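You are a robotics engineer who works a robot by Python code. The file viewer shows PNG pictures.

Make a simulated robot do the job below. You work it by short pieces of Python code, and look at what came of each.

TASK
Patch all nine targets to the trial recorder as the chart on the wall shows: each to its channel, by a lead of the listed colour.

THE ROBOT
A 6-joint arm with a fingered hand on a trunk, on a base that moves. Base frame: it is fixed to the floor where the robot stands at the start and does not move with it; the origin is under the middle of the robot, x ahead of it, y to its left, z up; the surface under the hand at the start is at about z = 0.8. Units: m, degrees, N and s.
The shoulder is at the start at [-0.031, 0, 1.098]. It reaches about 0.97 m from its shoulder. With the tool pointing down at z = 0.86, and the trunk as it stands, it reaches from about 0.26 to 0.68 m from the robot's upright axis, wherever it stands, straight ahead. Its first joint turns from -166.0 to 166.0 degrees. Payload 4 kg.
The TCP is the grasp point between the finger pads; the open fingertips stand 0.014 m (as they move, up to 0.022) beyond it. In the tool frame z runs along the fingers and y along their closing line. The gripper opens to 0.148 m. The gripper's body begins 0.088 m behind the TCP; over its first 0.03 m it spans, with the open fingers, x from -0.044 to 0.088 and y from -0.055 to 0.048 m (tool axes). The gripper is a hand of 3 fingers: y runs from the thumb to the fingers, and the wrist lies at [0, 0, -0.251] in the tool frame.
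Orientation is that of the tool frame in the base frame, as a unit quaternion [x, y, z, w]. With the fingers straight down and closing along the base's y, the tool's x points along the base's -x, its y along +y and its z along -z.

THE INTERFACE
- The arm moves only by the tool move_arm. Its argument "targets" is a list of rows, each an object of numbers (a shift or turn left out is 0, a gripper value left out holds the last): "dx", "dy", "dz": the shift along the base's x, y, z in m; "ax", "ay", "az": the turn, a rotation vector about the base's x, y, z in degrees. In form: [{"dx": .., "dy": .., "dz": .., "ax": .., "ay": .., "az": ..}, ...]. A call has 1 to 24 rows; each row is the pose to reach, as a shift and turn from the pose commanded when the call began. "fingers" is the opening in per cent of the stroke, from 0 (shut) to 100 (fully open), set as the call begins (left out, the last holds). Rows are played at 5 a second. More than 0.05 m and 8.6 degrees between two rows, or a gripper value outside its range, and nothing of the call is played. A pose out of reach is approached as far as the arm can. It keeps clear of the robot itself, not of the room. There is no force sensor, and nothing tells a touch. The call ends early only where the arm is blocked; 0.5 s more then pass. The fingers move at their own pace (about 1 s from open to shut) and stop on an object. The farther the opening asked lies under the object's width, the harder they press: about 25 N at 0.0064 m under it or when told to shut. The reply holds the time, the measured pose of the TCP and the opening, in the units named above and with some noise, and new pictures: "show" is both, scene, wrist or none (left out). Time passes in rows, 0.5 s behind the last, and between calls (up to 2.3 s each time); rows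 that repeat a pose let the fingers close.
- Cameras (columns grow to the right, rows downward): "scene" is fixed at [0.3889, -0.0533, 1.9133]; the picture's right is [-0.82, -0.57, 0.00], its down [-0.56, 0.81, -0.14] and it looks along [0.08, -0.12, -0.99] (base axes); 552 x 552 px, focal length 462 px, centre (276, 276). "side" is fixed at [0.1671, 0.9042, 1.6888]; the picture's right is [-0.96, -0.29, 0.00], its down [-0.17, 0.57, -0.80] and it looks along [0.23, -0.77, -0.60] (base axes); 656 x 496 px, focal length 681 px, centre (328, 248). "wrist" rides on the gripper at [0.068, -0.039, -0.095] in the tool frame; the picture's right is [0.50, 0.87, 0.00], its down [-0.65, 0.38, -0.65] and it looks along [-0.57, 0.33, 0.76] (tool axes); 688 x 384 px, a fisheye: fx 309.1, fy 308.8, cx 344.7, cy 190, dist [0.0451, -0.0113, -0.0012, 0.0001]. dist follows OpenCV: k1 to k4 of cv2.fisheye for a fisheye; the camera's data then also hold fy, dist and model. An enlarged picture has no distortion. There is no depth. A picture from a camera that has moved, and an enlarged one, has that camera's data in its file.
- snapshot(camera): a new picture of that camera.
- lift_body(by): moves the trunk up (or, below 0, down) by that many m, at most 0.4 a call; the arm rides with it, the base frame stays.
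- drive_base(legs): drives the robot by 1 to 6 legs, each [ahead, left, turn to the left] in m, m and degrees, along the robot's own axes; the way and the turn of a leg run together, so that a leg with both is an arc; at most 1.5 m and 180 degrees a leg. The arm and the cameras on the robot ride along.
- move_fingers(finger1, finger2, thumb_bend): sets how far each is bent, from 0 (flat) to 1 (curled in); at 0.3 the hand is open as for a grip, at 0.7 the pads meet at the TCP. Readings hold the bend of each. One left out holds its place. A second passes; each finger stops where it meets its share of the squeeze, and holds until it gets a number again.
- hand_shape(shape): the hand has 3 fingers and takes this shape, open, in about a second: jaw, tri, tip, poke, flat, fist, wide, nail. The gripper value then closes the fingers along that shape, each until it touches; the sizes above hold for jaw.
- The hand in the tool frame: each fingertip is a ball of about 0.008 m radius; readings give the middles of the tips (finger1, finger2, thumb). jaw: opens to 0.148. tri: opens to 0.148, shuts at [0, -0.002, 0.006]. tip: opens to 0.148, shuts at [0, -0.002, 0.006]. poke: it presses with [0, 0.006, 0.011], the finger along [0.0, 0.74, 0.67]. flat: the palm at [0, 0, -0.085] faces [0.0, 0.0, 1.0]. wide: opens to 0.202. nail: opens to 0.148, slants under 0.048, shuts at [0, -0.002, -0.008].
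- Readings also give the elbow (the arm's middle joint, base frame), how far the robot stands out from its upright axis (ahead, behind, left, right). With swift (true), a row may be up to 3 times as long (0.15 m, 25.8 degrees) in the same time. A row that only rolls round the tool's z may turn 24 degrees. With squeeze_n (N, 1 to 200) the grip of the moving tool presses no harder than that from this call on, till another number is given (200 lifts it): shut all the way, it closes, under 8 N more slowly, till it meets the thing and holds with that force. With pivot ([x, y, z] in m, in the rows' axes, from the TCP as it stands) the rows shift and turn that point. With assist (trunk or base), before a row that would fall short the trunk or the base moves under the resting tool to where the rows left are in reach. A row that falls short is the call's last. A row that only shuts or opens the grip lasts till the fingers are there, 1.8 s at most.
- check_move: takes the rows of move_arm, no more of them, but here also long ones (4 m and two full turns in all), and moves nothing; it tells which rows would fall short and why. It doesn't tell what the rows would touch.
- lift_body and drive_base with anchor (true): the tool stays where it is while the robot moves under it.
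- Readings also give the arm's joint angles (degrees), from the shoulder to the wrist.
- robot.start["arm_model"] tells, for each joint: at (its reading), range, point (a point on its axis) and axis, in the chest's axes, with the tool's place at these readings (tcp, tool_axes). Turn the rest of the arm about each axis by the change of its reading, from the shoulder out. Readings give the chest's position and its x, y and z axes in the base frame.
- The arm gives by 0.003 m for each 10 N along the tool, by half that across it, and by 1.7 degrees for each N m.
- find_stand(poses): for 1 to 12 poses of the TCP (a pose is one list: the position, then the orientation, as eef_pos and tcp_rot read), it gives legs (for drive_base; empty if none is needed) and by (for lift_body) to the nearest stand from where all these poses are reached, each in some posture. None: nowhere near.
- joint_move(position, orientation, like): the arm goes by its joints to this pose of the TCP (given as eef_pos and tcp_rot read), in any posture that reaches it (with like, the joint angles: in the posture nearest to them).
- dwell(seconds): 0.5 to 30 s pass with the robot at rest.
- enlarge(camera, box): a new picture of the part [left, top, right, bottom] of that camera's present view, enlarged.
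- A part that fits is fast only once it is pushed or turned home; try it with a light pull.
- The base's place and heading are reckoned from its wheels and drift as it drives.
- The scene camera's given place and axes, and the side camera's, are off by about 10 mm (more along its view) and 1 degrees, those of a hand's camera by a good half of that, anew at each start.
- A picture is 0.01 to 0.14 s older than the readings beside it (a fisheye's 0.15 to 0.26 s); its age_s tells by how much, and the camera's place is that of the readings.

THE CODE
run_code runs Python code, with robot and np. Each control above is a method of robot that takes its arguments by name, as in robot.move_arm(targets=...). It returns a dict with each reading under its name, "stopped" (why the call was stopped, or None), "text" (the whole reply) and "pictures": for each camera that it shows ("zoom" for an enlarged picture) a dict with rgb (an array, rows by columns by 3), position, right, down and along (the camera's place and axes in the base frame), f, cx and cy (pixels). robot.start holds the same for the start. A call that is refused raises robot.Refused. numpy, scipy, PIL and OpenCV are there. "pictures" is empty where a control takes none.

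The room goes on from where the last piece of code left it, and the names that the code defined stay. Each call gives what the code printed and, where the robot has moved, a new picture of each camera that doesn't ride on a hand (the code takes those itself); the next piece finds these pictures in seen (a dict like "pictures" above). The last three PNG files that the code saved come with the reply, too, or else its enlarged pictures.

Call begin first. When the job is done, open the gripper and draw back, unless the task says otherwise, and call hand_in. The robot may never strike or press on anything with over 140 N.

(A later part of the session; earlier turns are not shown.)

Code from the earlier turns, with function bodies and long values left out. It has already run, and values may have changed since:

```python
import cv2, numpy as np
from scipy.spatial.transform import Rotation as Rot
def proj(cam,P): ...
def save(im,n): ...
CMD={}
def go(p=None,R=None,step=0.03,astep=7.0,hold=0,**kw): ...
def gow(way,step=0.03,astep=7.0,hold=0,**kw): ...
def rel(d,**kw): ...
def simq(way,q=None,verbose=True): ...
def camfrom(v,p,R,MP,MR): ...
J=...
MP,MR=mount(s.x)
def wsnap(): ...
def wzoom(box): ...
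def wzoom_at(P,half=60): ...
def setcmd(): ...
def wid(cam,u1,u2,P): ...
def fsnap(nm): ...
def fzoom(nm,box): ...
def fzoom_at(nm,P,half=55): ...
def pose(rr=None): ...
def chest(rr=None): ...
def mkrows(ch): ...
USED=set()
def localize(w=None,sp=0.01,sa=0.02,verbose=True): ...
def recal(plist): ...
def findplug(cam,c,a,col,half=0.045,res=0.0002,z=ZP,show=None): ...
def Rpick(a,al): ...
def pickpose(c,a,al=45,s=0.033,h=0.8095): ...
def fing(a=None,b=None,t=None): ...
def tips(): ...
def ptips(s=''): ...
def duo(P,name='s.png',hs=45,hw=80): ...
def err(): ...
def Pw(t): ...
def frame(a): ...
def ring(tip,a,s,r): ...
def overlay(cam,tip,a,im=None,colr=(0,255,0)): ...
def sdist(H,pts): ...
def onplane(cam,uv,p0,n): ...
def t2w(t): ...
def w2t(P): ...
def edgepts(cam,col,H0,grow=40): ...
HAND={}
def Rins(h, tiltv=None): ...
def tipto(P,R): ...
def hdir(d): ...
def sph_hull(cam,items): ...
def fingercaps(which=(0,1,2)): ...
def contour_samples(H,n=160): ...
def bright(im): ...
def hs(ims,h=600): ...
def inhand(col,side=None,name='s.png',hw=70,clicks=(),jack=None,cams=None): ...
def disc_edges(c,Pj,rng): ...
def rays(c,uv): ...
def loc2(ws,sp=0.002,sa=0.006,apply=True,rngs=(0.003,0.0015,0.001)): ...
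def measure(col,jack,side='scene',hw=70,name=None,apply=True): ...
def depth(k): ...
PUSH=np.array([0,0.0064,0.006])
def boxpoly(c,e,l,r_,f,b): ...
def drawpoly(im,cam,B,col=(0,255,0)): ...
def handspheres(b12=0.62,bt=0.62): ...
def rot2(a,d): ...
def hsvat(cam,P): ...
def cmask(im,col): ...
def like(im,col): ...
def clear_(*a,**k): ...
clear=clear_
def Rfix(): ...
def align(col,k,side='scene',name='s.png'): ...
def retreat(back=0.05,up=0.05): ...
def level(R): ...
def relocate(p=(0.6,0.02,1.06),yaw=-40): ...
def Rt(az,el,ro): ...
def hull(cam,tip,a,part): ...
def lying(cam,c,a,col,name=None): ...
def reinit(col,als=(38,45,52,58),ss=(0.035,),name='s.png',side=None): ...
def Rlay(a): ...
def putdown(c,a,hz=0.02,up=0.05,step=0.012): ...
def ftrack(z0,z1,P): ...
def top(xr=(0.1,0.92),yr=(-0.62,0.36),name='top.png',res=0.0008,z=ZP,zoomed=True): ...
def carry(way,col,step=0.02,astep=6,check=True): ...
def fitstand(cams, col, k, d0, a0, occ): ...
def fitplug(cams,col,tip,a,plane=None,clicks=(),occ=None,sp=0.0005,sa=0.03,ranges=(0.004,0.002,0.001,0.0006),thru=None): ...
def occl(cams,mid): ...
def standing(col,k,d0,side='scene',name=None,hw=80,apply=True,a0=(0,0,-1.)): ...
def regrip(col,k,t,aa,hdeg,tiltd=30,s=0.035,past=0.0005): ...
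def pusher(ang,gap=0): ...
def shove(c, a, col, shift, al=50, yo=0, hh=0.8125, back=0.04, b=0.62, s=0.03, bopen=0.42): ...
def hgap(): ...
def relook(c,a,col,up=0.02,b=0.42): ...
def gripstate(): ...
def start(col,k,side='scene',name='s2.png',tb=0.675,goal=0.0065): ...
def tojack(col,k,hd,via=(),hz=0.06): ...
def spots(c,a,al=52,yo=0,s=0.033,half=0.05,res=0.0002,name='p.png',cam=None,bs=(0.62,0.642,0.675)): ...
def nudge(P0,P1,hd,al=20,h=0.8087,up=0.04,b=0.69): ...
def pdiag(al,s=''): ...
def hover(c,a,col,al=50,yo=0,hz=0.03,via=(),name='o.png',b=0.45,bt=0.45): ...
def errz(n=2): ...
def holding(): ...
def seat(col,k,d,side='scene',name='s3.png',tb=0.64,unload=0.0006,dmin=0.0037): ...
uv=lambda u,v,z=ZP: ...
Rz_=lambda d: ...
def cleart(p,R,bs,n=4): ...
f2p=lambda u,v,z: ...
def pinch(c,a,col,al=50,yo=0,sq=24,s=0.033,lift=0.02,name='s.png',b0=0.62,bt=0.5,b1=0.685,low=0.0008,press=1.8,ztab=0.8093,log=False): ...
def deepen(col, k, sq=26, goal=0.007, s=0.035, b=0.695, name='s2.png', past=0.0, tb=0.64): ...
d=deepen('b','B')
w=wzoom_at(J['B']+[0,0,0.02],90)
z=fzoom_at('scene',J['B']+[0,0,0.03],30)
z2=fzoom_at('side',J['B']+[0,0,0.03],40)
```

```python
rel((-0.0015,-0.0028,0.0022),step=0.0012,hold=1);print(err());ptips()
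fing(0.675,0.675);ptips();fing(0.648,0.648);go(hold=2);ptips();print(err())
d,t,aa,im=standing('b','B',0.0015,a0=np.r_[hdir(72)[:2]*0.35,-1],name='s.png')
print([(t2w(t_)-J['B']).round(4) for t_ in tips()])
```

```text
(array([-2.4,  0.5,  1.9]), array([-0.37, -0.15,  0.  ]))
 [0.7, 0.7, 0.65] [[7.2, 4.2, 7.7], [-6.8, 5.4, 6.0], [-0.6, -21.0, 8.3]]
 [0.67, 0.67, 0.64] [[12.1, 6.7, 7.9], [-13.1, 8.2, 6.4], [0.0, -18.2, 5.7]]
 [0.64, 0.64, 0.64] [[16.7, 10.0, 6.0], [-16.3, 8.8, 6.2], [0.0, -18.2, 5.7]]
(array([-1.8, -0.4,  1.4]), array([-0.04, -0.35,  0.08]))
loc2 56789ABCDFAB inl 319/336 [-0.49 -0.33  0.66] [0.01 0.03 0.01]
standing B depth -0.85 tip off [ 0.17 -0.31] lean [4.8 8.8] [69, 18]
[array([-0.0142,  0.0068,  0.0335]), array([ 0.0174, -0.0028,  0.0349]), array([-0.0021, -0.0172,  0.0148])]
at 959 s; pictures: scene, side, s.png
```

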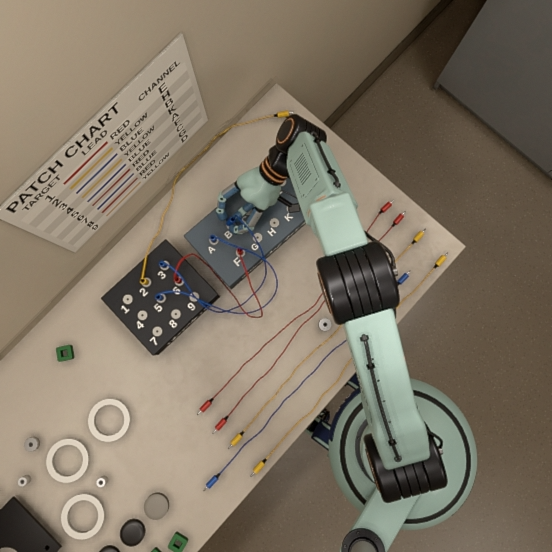

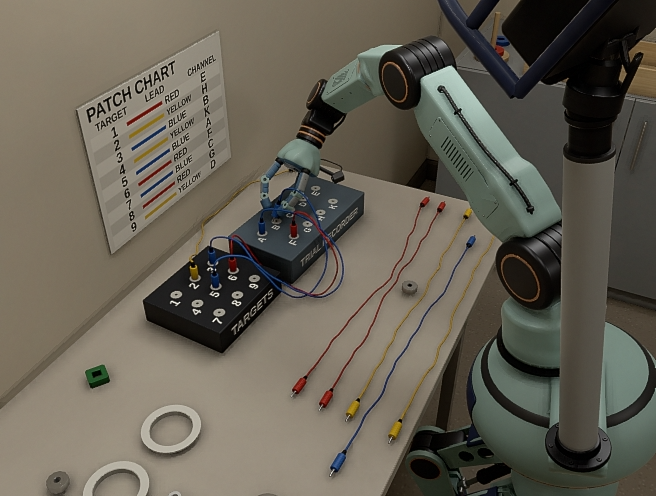

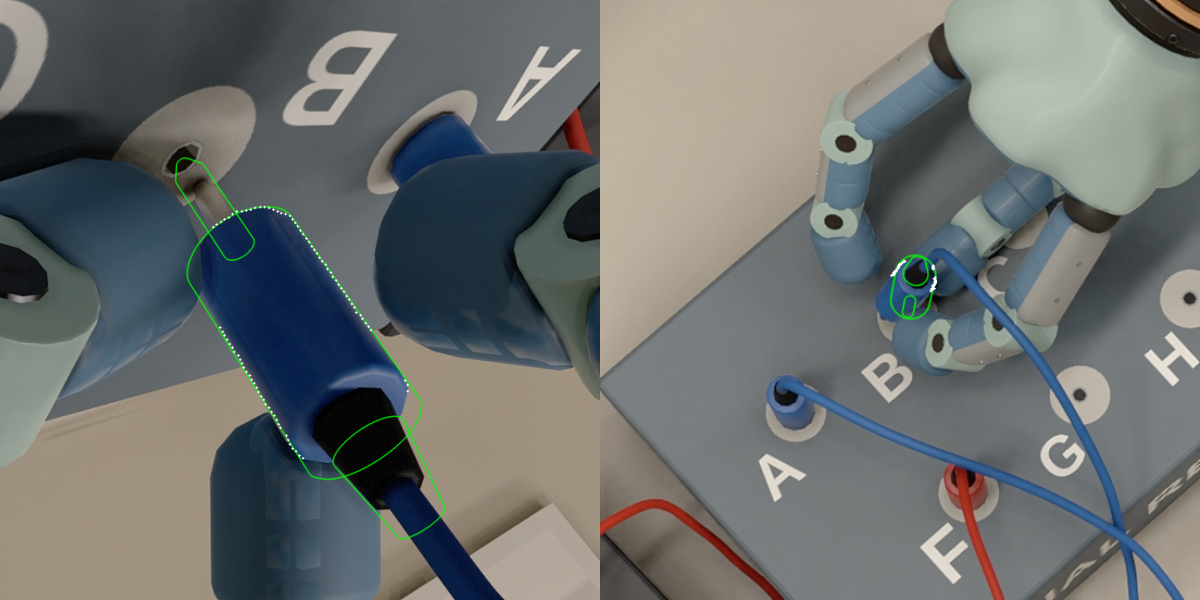

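```python
mid=J['B']+[0,0,0.025]
cams=[camfrom(wzoom_at(mid,85),CMD['p'],CMD['R'],MP,MR),fzoom_at('scene',mid,35),fzoom_at('side',mid,45)]
best=None
for off,ln in [((0.006,0.008),0.45),((0.003,0.006),0.35),((0.008,0.010),0.55)]:
    a0=np.r_[hdir(62)[:2]*ln,-1];a0/=np.linalg.norm(a0)
    t,aa,ims=fitplug(cams,'b',J['B']+[off[0],off[1],0],a0,occ=occl(cams,mid))
    print(((t-J['B'])*1000).round(1),aa,HAND['npts'])
    if best is None or sum(HAND['npts'])>best[0]: best=(sum(HAND['npts']),t,aa,ims)
_,t,aa,ims=best;save(hs(ims,520),'s.png')
for nm,tp in zip(['f1','f2','th'],tips()):
    v=t2w(tp)-t;s_=-v@aa;print(nm,'s %.1f'%(s_*1000),'perp tool',(CMD['R'].T@(v+aa*s_)*1000).round(1))
print('tool axis',CMD['R'].T@aa)
```

```text
[ 7.   5.5 -0. ] [ 0.2483  0.288  -0.9249] [90, 88, 85]
[ 7.   5.5 -0. ] [ 0.2482  0.2881 -0.9249] [89, 88, 85]
[ 7.   5.5 -0. ] [ 0.2484  0.288  -0.9249] [89, 88, 85]
f1 s 35.9 perp tool [14.9  6.5  4.7]
f2 s 32.1 perp tool [-17.8   6.9   1.5]
th s 22.5 perp tool [ -0.6 -16.   -7.7]
tool axis [-0.0936 -0.4282  0.8988]
at 959 s; pictures: s.png
```

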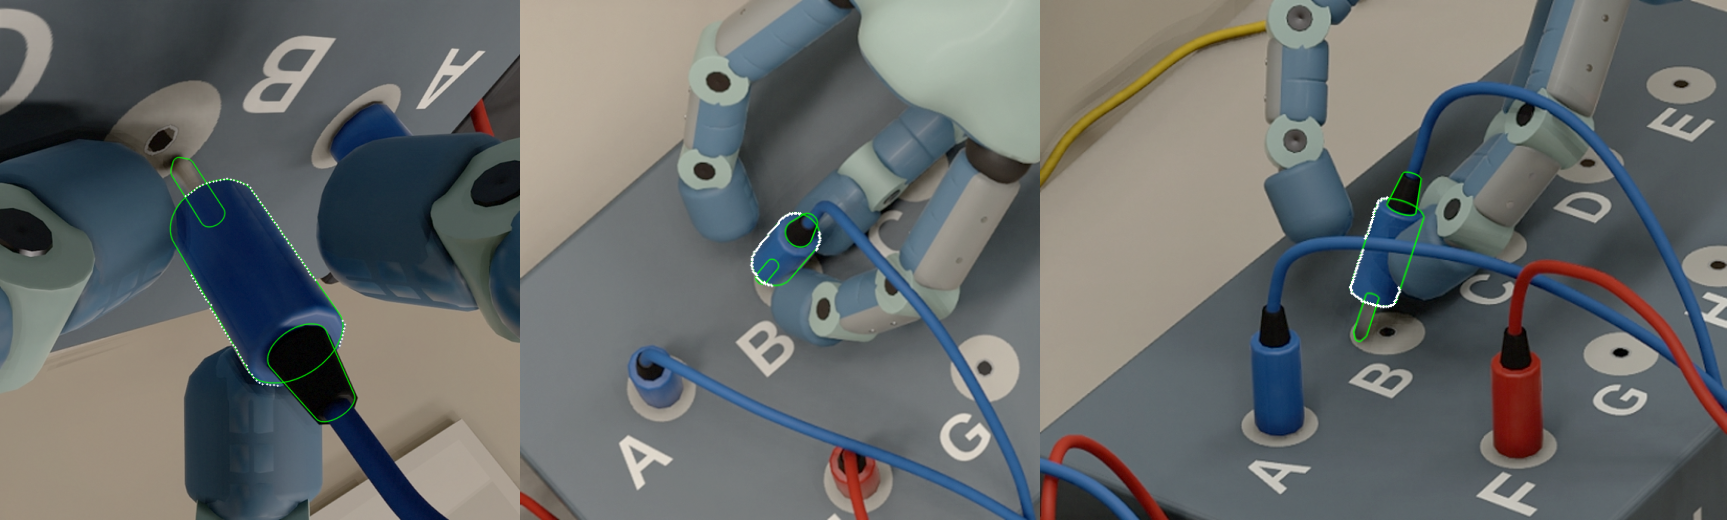

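```python
R=CMD['R'];P=t-aa*0.0345;p=P-R@np.array([0,0.0068,0.0064])
print((p-CMD['p'])*1000)
fing(0.635,0.635,0.61);go(p,R,step=0.002,hold=2,squeeze_n=20)
cams=[camfrom(wzoom_at(mid,85),CMD['p'],CMD['R'],MP,MR),fzoom_at('scene',mid,35),fzoom_at('side',mid,45)]
t,aa,ims=fitplug(cams,'b',t,aa,occ=occl(cams,mid));print(((t-J['B'])*1000).round(1),aa,HAND['npts'])
P=t-aa*0.0345;p2=P-R@np.array([0,0.0068,0.0064]);print((p2-p)*1000)
assert np.linalg.norm(p2-p)<0.004
go(p2,R,step=0.002,hold=1);fing(0.682,0.682);pdiag(64,'shut')
HAND['tip']=w2t(t);HAND['a']=R.T@aa
rel((0,0,0.004),step=0.002,hold=3);pdiag(64,'up');measure('b','B',side=['scene','side'],name='s.png');
```

```text
[-3.0931 -4.7957 -0.2641]
[ 7.   5.4 -0.1] [ 0.3147  0.3079 -0.8979] [109, 94, 88]
[-2.2308 -0.8413 -1.0502]
shut   x [ 11.7 -10.9] up [2.5 2.7] fw [1.1 1. ] hg 11.3 err [-2.1  1.6  0.1]
up     x [ 11.7 -10.1] up [2.5 3.5] fw [1.1 0.7] hg 10.9 err [-1.6  1.4  0.6]
loc2 256789ABCDFAB inl 374/386 [-0.19  0.32 -0.22] [ 0.02 -0.09  0.03]
inhand tip [ 0.   7.  38.7] alpha 88.0 skew -1.6 s 33.2 beyond 2.5 halfgap 10.9 n [10, 0, 14]
  tip-jack [ 3.85 17.04 12.25] lean [15.1 36.9]
at 963 s; pictures: scene, side, s.png
```

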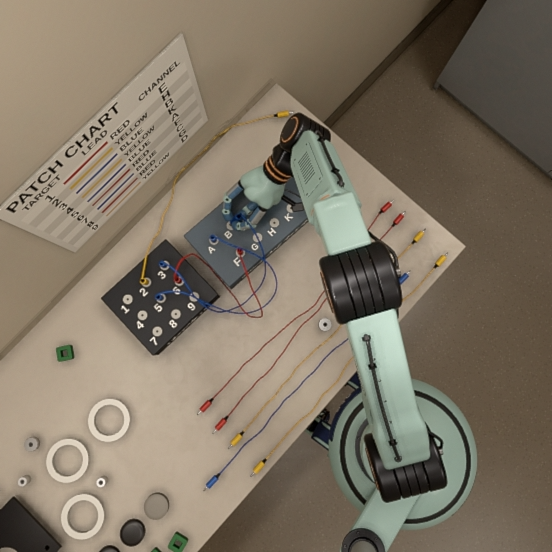

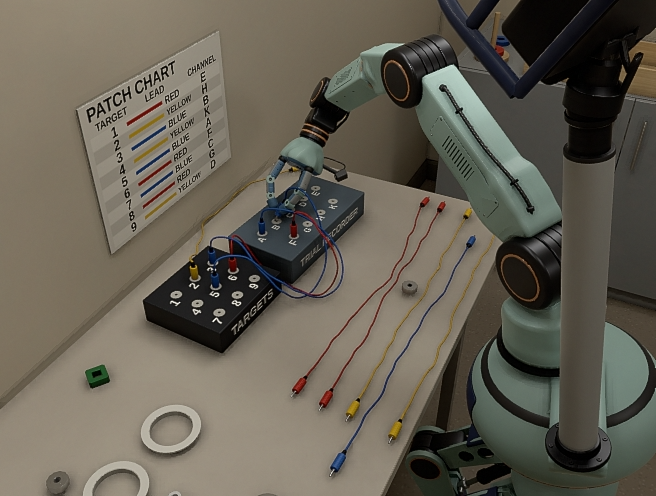

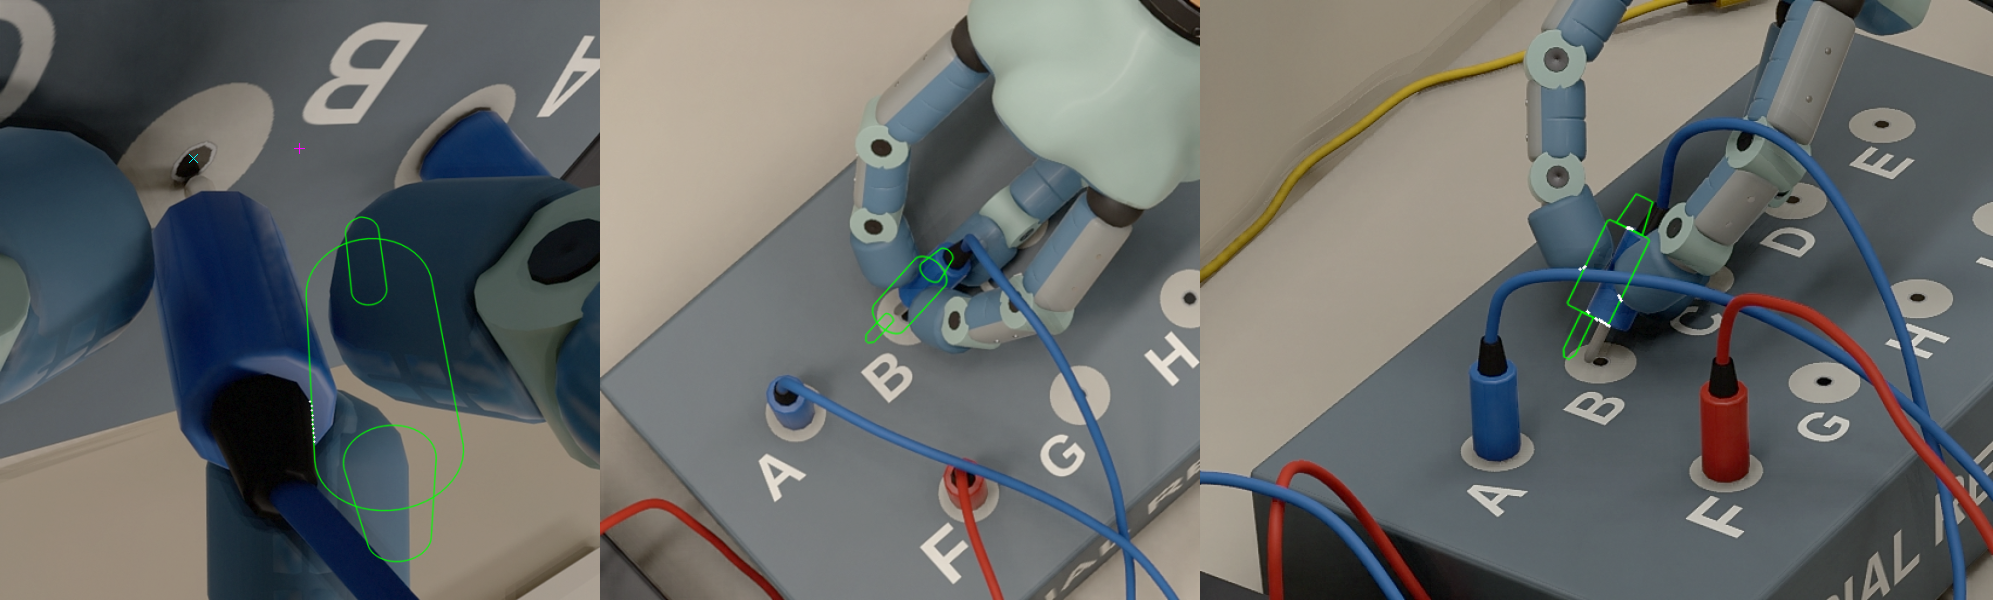

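```python
def freefit(col,t0,a0,mid=None,name='s.png',tries=((0,0),),hw=85,sides=('scene','side')):
    mid=t0-a0*0.028 if mid is None else mid
    cams=[camfrom(wzoom_at(mid,hw),CMD['p'],CMD['R'],MP,MR)]+[fzoom_at(s_,mid,35 if s_=='scene' else 45) for s_ in sides]
    best=None;a0,u_,v_=frame(np.array(a0,float))
    for du,dv in tries:
        a1=a0+du*u_+dv*v_;a1/=np.linalg.norm(a1)
        t,aa,ims=fitplug(cams,col,t0,a1,occ=occl(cams,mid))
        if best is None or sum(HAND['npts'])>best[0]: best=(sum(HAND['npts']),t,aa,ims,HAND['npts'])
    _,t,aa,ims,n_=best
    if name: save(hs(ims,480),name)
    A=CMD['R'].T@aa;print('fit n',n_,'tip',t.round(4),'axis',aa.round(3),'tool tip',(w2t(t)*1000).round(1),'tool axis',A.round(3))
    for nm,tp in zip(['f1','f2','th'],tips()):
        v=t2w(tp)-t;s_=-v@aa;pp=CMD['R'].T@(v+aa*s_);print('  ',nm,'s %.1f'%(s_*1000),'perp',(pp*1000).round(1),'%.1f'%(np.linalg.norm(pp)*1000))
    return t,aa
a0=np.r_[hdir(55)[:2]*0.75,-1];a0/=np.linalg.norm(a0)
t,aa=freefit('b',J['B']+[0.004,0.003,0],a0,tries=((0,0),(0.1,0),(-0.1,0),(0,0.1),(0,-0.1)));print((t-J['B'])*1000)
```

```text
fit n [73, 40, 56] tip [ 0.6151 -0.2145  0.864 ] axis [ 0.316  0.514 -0.797] tool tip [ -3.1 -12.   36.8] tool axis [-0.106 -0.174  0.979]
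   f1 s 34.9 perp [11.1 11.9  3.3] 16.6
   f2 s 33.3 perp [-10.5  11.4   0.9] 15.5
   th s 27.8 perp [  0.6 -16.9  -2.9] 17.1
[3.8146 1.9055 0.3139]
at 963 s; pictures: s.png
```

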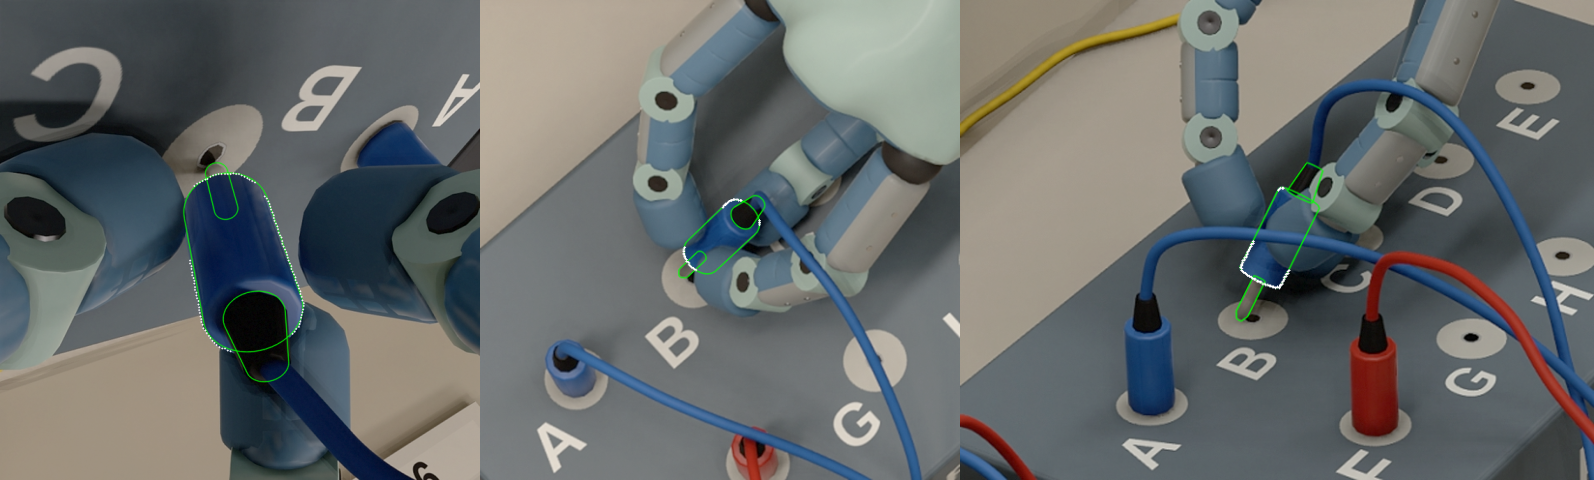

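```python
fing(t=0.65);ptips('thumb');fing(0.69,0.69,0.69);ptips('all')
rel((0,0,0.004),step=0.002,hold=3);ptips('up')
T=tips();pc=T.mean(0)
t,aa=freefit('b',t2w(pc+[-0.001,-0.003,0.031]),CMD['R']@np.array([-0.03,-0.06,1.]),tries=((0,0),(0.1,0),(-0.1,0),(0,0.1),(0,-0.1)));print((t-J['B'])*1000)
```

```text
thumb [0.67, 0.67, 0.65] [[11.2, 8.0, 5.9], [-10.8, 7.3, 6.5], [-0.2, -16.6, 4.7]]
all [0.7, 0.71, 0.69] [[7.6, 3.1, 5.7], [-5.9, 3.5, 4.0], [-0.3, -14.7, 8.9]]
up [0.7, 0.71, 0.69] [[7.6, 3.1, 5.7], [-5.9, 3.5, 4.0], [-0.3, -14.7, 8.9]]
fit n [7, 24, 37] tip [ 0.6157 -0.2036  0.8762] axis [ 0.326  0.794 -0.513] tool tip [-1.4  1.4 38.6] tool axis [-0.061  0.223  0.973]
   f1 s 32.2 perp [ 7.   8.9 -1.6] 11.5
   f2 s 32.9 perp [-6.5  9.5 -2.6] 11.8
   th s 32.6 perp [-0.9 -8.8  2. ] 9.1
[ 4.3989 12.7659 12.4239]
at 967 s; pictures: scene, side, s.png
```

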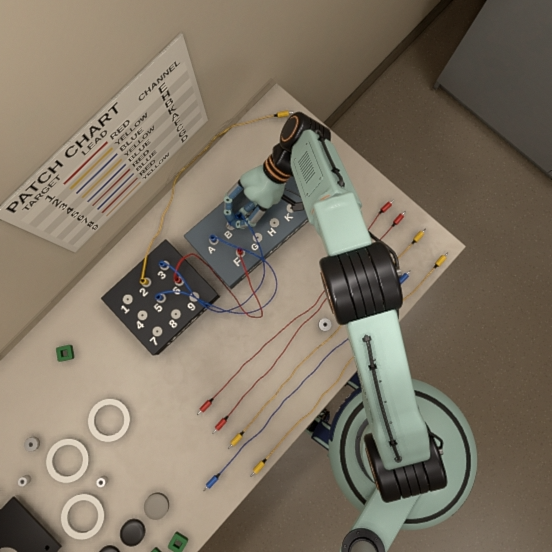

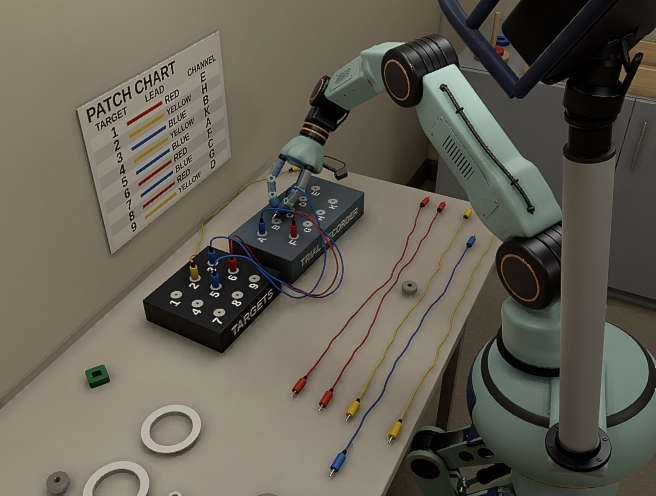

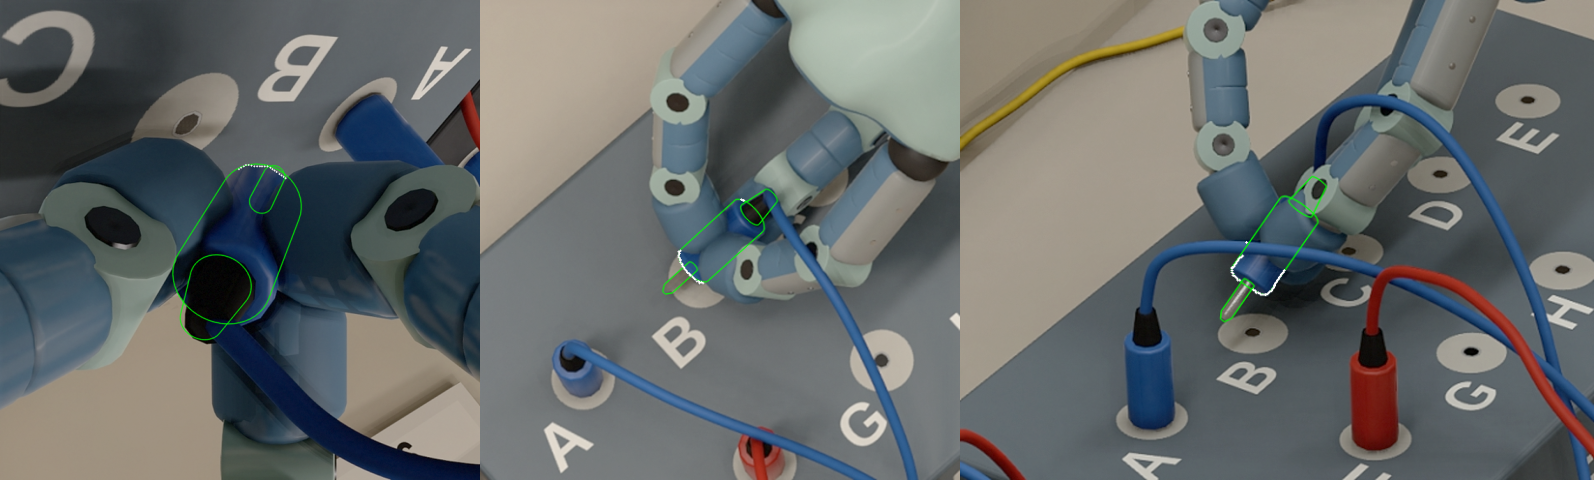

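```python
HAND['tip']=w2t(t);HAND['a']=CMD['R'].T@aa
def Rup(hd):
    Rb=Rpick(hdir(hd),0);aa=Rb@HAND['a'];ax=np.cross(aa,[0,0,-1.]);return Rot.from_rotvec(ax/max(np.linalg.norm(ax),1e-9)*np.arcsin(min(1,np.linalg.norm(ax)))).as_matrix()@Rb
from scipy.spatial.transform import Slerp
def about_tip(P1,R1,n=None):
    P0=t2w(HAND['tip']);R0=CMD['R'];ang=np.degrees(Rot.from_matrix(R1@R0.T).magnitude());n=n or max(2,int(ang/6)+1)
    sl=Slerp([0,1],Rot.from_matrix([R0,R1]));return [(tipto(P0+(P1-P0)*f_,sl(f_).as_matrix()),sl(f_).as_matrix()) for f_ in np.linspace(0,1,n+1)[1:]]
for hd in (-75,-85,-100): print(hd,clear(tipto(J['B']-[0,0,0.013],Rup(hd)),Rup(hd),0.68,0.68,n=4))
R=Rup(-85);way=about_tip(J['B']+[0.0,-0.004,0.018],R);simq(way)
gow(way,step=0.01,astep=4,hold=3);ptips()
w=wsnap();loc2([w])
t,aa=freefit('b',t2w(HAND['tip']),CMD['R']@HAND['a'],sides=('side',),tries=((0,0),(0.1,0),(-0.1,0),(0,0.1),(0,-0.1)));print((t-J['B'])*1000);save(w['rgb'],'w.png')
```

```text
-75 [(2.0, 'f1mid', 'neckF'), (2.1, 'f2mid', 'neckA'), (3.4, 'f2b', 'neckA'), (7.9, 'f2dist', 'plugA')]
-85 [(1.5, 'f1mid', 'neckF'), (8.2, 'f2tip', 'box1'), (9.5, 'f1tip', 'box1'), (10.7, 'f2b', 'neckA')]
-100 [(8.2, 'f2tip', 'box1'), (9.5, 'f1tip', 'box1'), (10.2, 'f1mid', 'neckF'), (12.7, 'thtip', 'box1')]
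simq worst 0.0 end [  17.   27.   85.  -12.   57. -105.] min [  17.   27.   75.  -12.   57. -137.] max [  40.   40.   85.   45.   79. -105.]
 [0.7, 0.71, 0.69] [[7.6, 3.1, 5.7], [-5.9, 3.5, 4.0], [-0.3, -14.7, 8.9]]
loc2 3789BCFG inl 343/344 [0.46 0.98 0.81] [-0.35 -0.35  0.34]
fit n [24, 13] tip [ 0.614  -0.2143  0.8781] axis [-0.032  0.315 -0.948] tool tip [-4.   7.3 41.6] tool axis [-0.048  0.526  0.849]
   f1 s 33.3 perp [10.1 13.3 -7.7] 18.3
   f2 s 33.9 perp [-3.5 14.  -8.8] 16.9
   th s 39.6 perp [ 1.9 -1.2  0.9] 2.4
[ 2.7168  2.0599 14.4188]
at 972 s; pictures: scene, side, s.png, w.png
```

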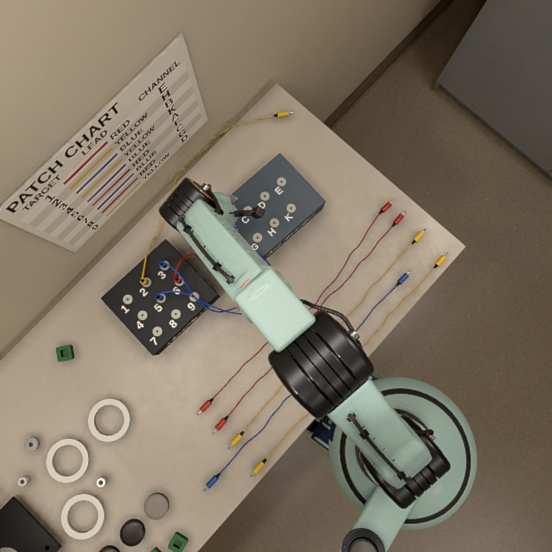

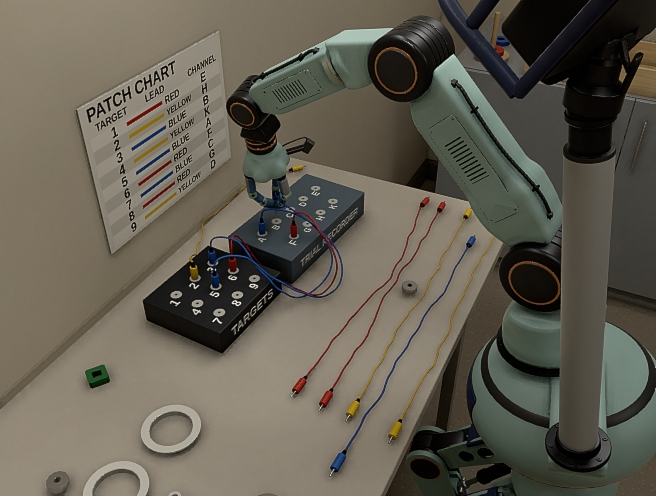

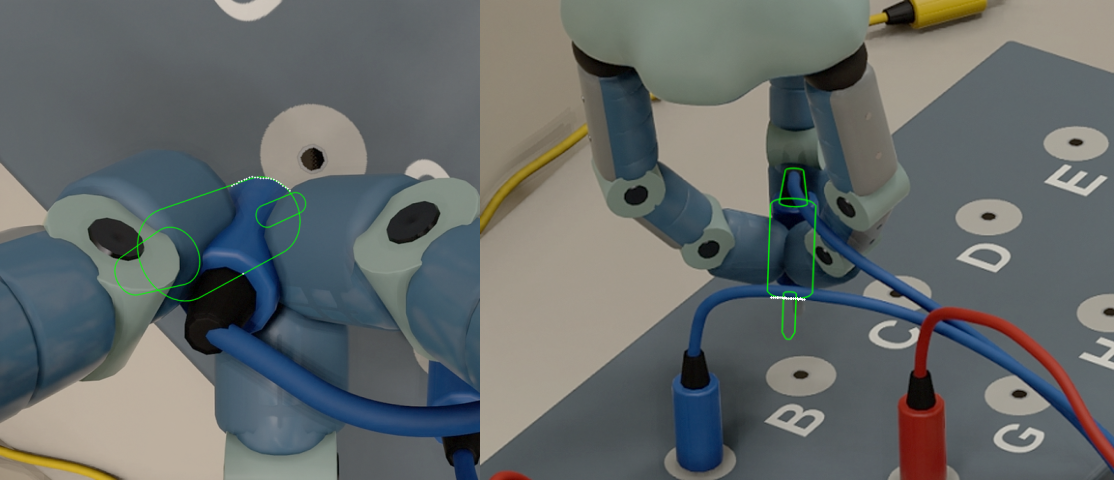

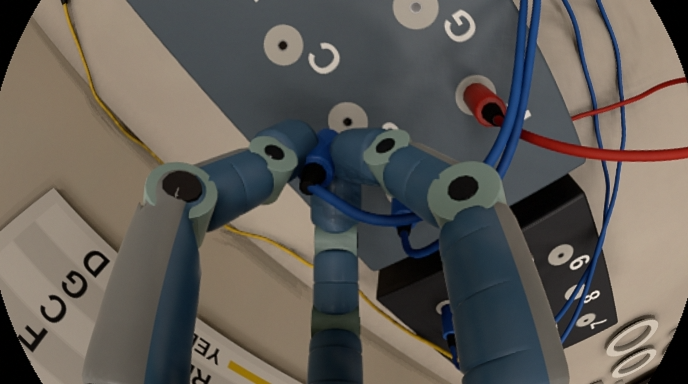

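```python
R=Rup(-95);gow(about_tip(J['B']+[0,0,0.006],R),step=0.005,astep=3,hold=3)
w=wsnap();loc2([w])
def showmodel(k,name='s.png',hw=(55,22),t=None,aa=None):
    t=t2w(HAND['tip']) if t is None else t;aa=CMD['R']@HAND['a'] if aa is None else aa
    cams=[camfrom(wzoom_at(t-aa*0.015,hw[0]),CMD['p'],CMD['R'],MP,MR),fzoom_at('side',t-aa*0.01,hw[1])];ims=[]
    for c_ in cams:
        im=overlay(c_,t,aa,bright(c_['rgb']));q=proj(c_,J[k])[0];cv2.drawMarker(im,(int(q[0]),int(q[1])),(0,255,255),cv2.MARKER_TILTED_CROSS,8,1);ims.append(im)
    print([i.shape for i in ims],'tip-jack',((t-J[k])*1000).round(2))
    H=max(i.shape[0] for i in ims);save(np.hstack([np.pad(i,((0,H-i.shape[0]),(0,0),(0,0))) for i in ims]),name);return cams
cams=showmodel('B')
```

```text
loc2 456789BCDF inl 388/389 [-0.63  0.15 -0.25] [ 0.35  0.13 -0.17]
[(688, 688, 3), (496, 656, 3)] tip-jack [-0.74  0.39  5.71]
at 974 s; pictures: scene, side, s.png
```

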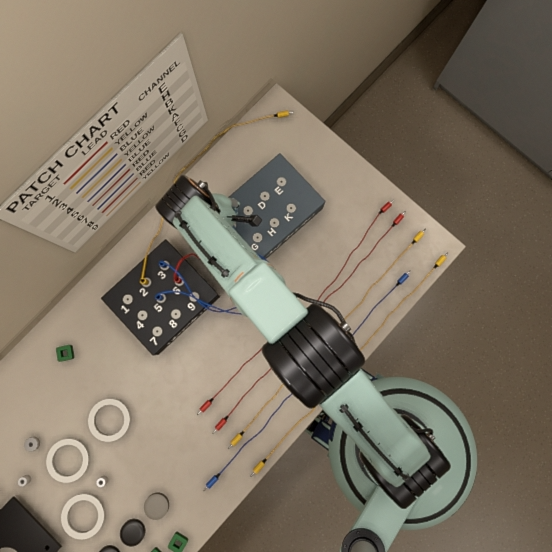

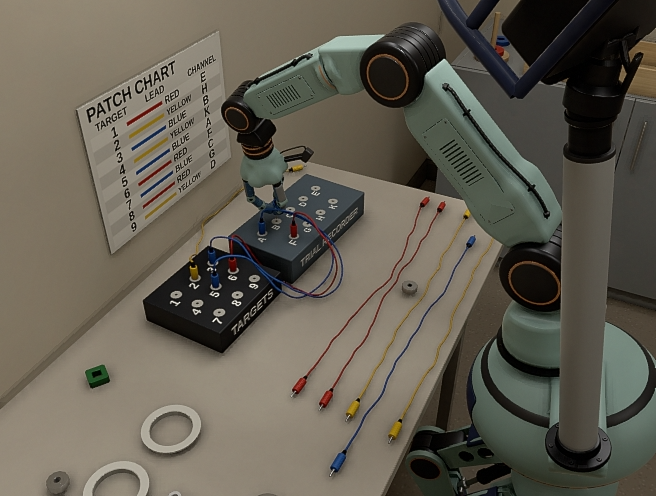

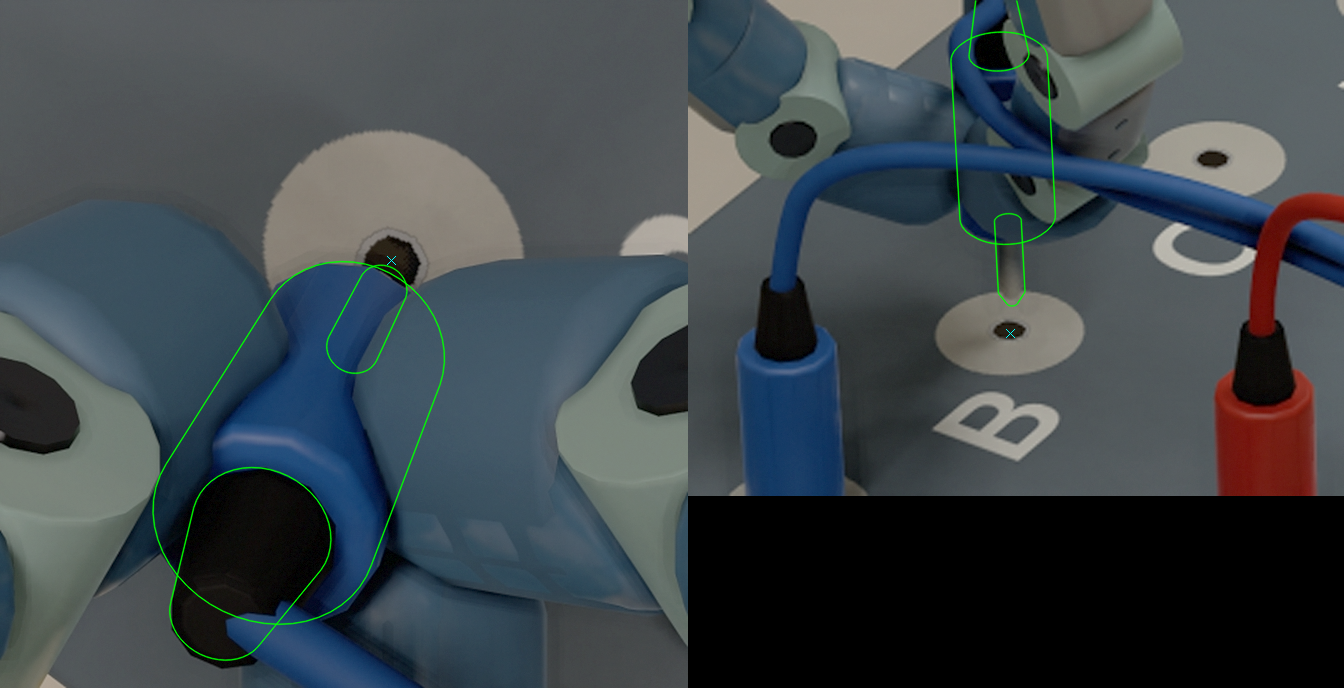

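```python
R=CMD['R'];go(tipto(J['B']+[0,0,0.002],R),R,step=0.002,hold=2);w=wsnap();loc2([w]);go(tipto(J['B']+[0,0,0.001],R),R,hold=1)
for dz in [0.002,0.005,0.008]:
    go(tipto(J['B']-[0,0,dz],R),R,step=0.0015,hold=2);w=wsnap();p0=CMD['p'].copy();loc2([w],apply=False);ptips(str(dz))
cams=showmodel('B')
```

```text
loc2 456789BCDF inl 372/372 [ 0.86 -0.19  0.52] [0.02 0.04 0.05]
loc2 456789BCDF inl 354/354 [-0.41  0.1  -0.12] [0.03 0.03 0.04]
0.002 [0.7, 0.71, 0.69] [[7.6, 3.1, 5.7], [-5.9, 3.5, 4.0], [-0.3, -14.7, 8.9]]
loc2 56789ABCDF inl 355/360 [-0.51 -0.1  -0.07] [-0.01 -0.02  0.05]
0.005 [0.66, 0.65, 0.7] [[12.6, 10.2, 7.2], [-13.9, 6.1, 9.2], [-0.2, -12.5, 7.6]]
loc2 456789BCDF inl 338/349 [-0.71  0.07 -0.37] [ 0.01 -0.03  0.05]
0.008 [0.7, 0.71, 0.69] [[8.3, 3.0, 5.3], [-5.6, 7.0, 3.2], [0.6, -15.2, 8.8]]
[(688, 688, 3), (496, 656, 3)] tip-jack [ 0.  0. -8.]
at 978 s; pictures: scene, side, s.png
```

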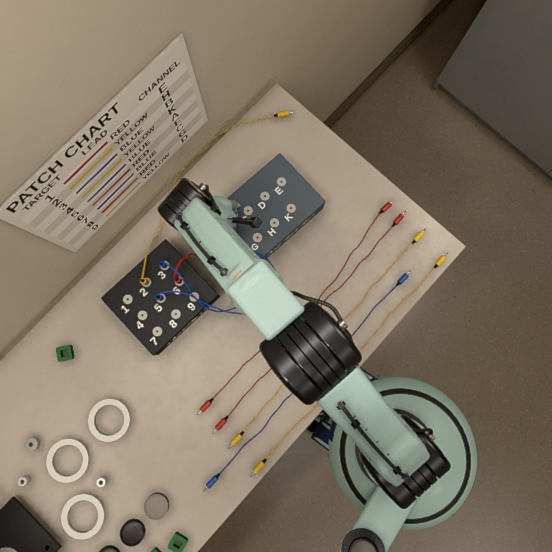

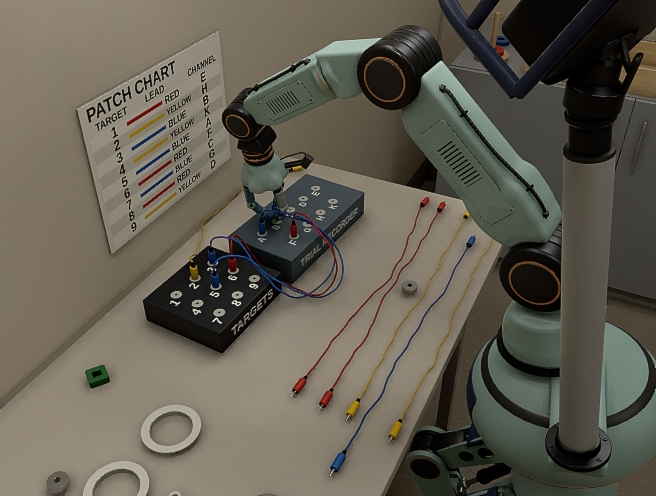

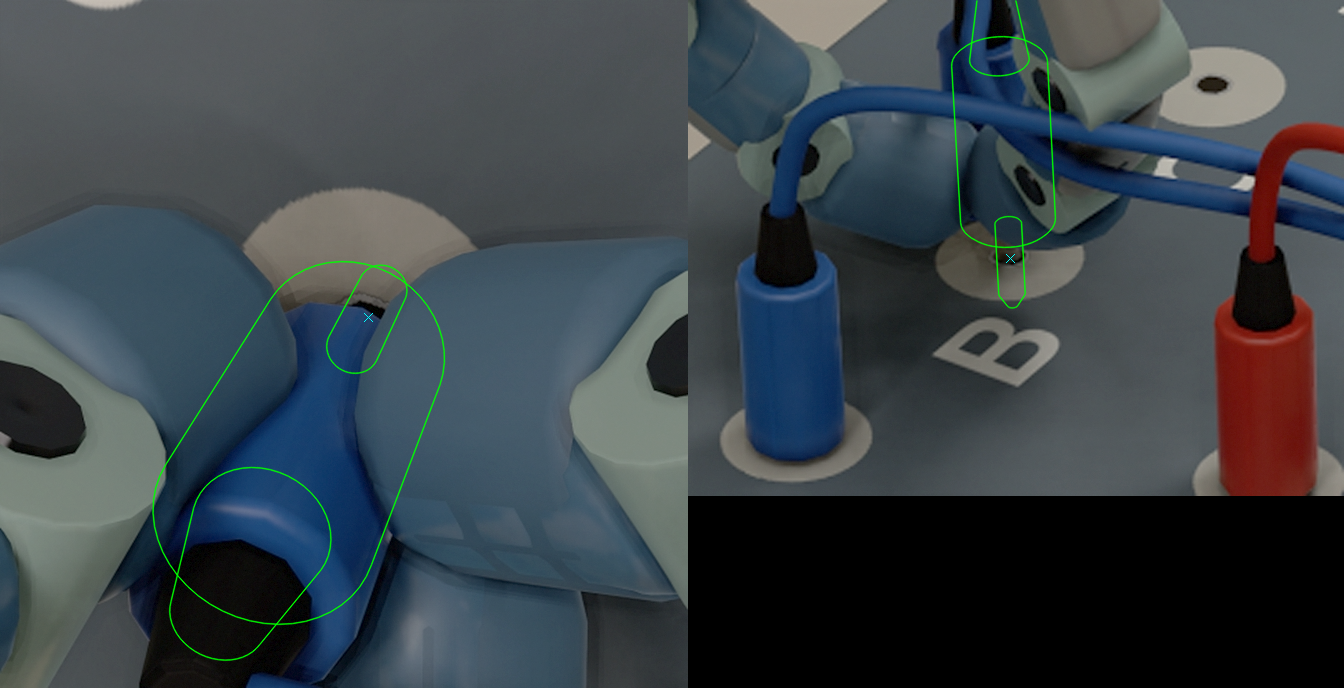

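```python
print(PUSH)
fing(0.648,0.648,0.635);ptips()
R=CMD['R'];pc=tips().mean(0);print('centre',(t2w(pc)-J['B'])*1000)
rel((0,0,0.012),step=0.003,hold=3);w=wsnap();loc2([w]);ptips();print('centre',(t2w(tips().mean(0))-J['B'])*1000)
cams=showmodel('B',t=J['B']-[0,0,0.002],aa=np.array([0,0,-1.]),hw=(70,30))
```

```text
[0.     0.0064 0.006 ]
 [0.64, 0.64, 0.63] [[17.1, 9.3, 5.3], [-16.1, 9.9, 5.8], [-0.5, -21.9, 6.1]]
centre [ 1.005   4.8622 24.6303]
loc2 45789ABCDF inl 391/402 [-0.6   0.1  -0.69] [0.02 0.03 0.06]
 [0.64, 0.64, 0.63] [[16.5, 8.9, 6.2], [-16.1, 9.9, 5.8], [0.4, -20.9, 6.1]]
centre [ 0.2916  5.0998 35.6159]
[(688, 688, 3), (496, 656, 3)] tip-jack [ 0.  0. -2.]
at 981 s; pictures: scene, side, s.png
```

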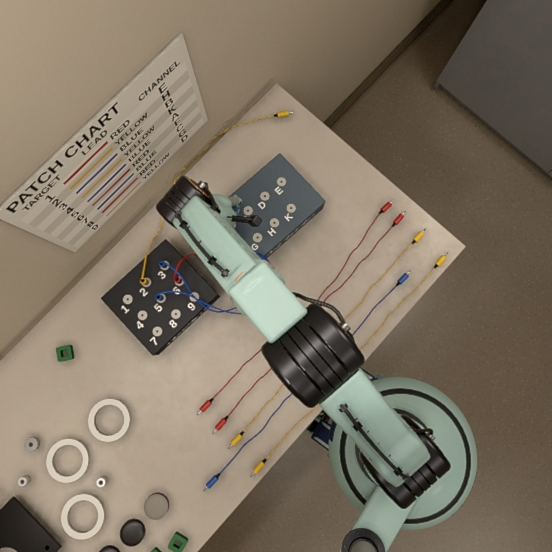

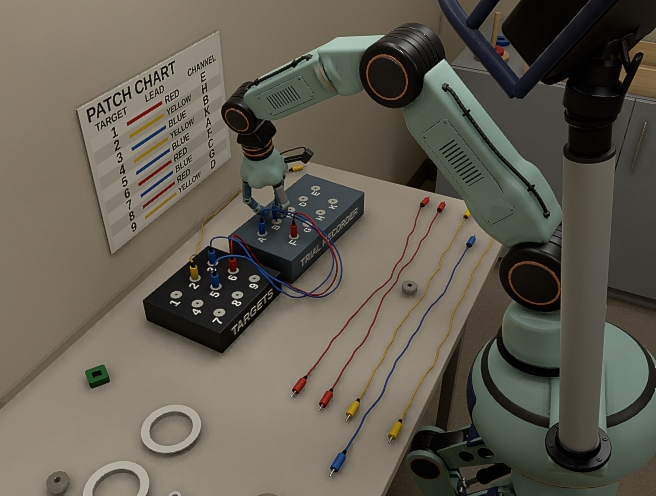

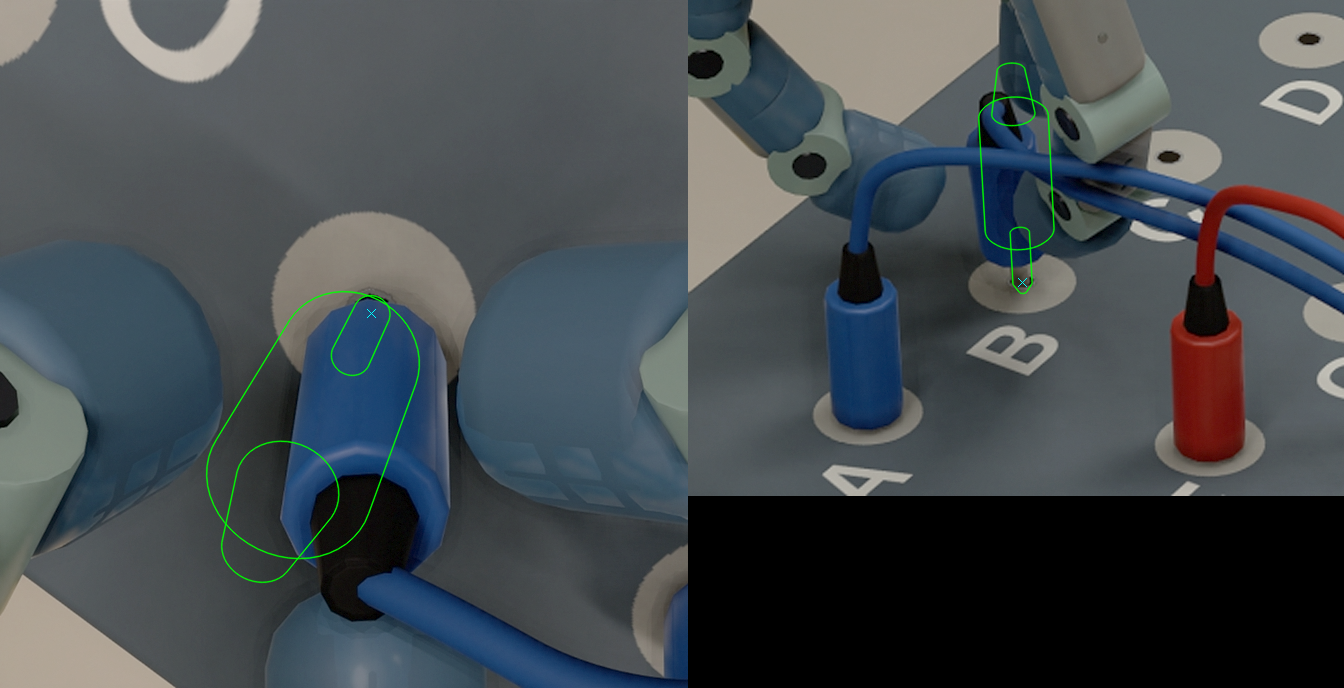

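```python
d,t,aa,im=standing('b','B',0.0035,side=None,a0=(-0.03,-0.2,-1),name='s.png')
pc=t2w(tips().mean(0));top_=t-aa*0.040;print('top',(top_-J['B'])*1000,'centre',(pc-J['B'])*1000)
fing(0.655,0.655,0.65);pc=t2w(tips().mean(0))
rel((J['B']-pc)*[1,1,0],step=0.0015,hold=3);ptips()
d,t,aa,im2=standing('b','B',d,side=None,a0=aa*[0.3,0.3,1]);print('centre',(t2w(tips().mean(0))-J['B'])*1000)
z2=fzoom_at('side',J['B']+[0,0,0.02],30)
save(hs([im,im2,bright(z2['rgb'])],500),'s.png')
```

```text
loc2 45789ABCDFB inl 425/438 [ 0.05 -0.01 -0.03] [0.01 0.03 0.01]
standing B depth 3.53 tip off [-0.13 -0.15] lean [-1.1 -9.5] [116]
top [ 0.6281  6.4861 35.9055] centre [ 0.3383  5.086  35.5862]
 [0.65, 0.65, 0.65] [[15.0, 9.4, 5.5], [-15.4, 9.0, 6.1], [0.4, -17.1, 5.8]]
loc2 45789ABCDFAB inl 391/394 [-0.33  0.62 -0.04] [ 0.   -0.03 -0.02]
standing B depth 3.32 tip off [-0.09 -0.04] lean [-0.9 -5.7] [83]
centre [-0.3321  0.6156 35.5091]
at 984 s; pictures: scene, side, s.png
```

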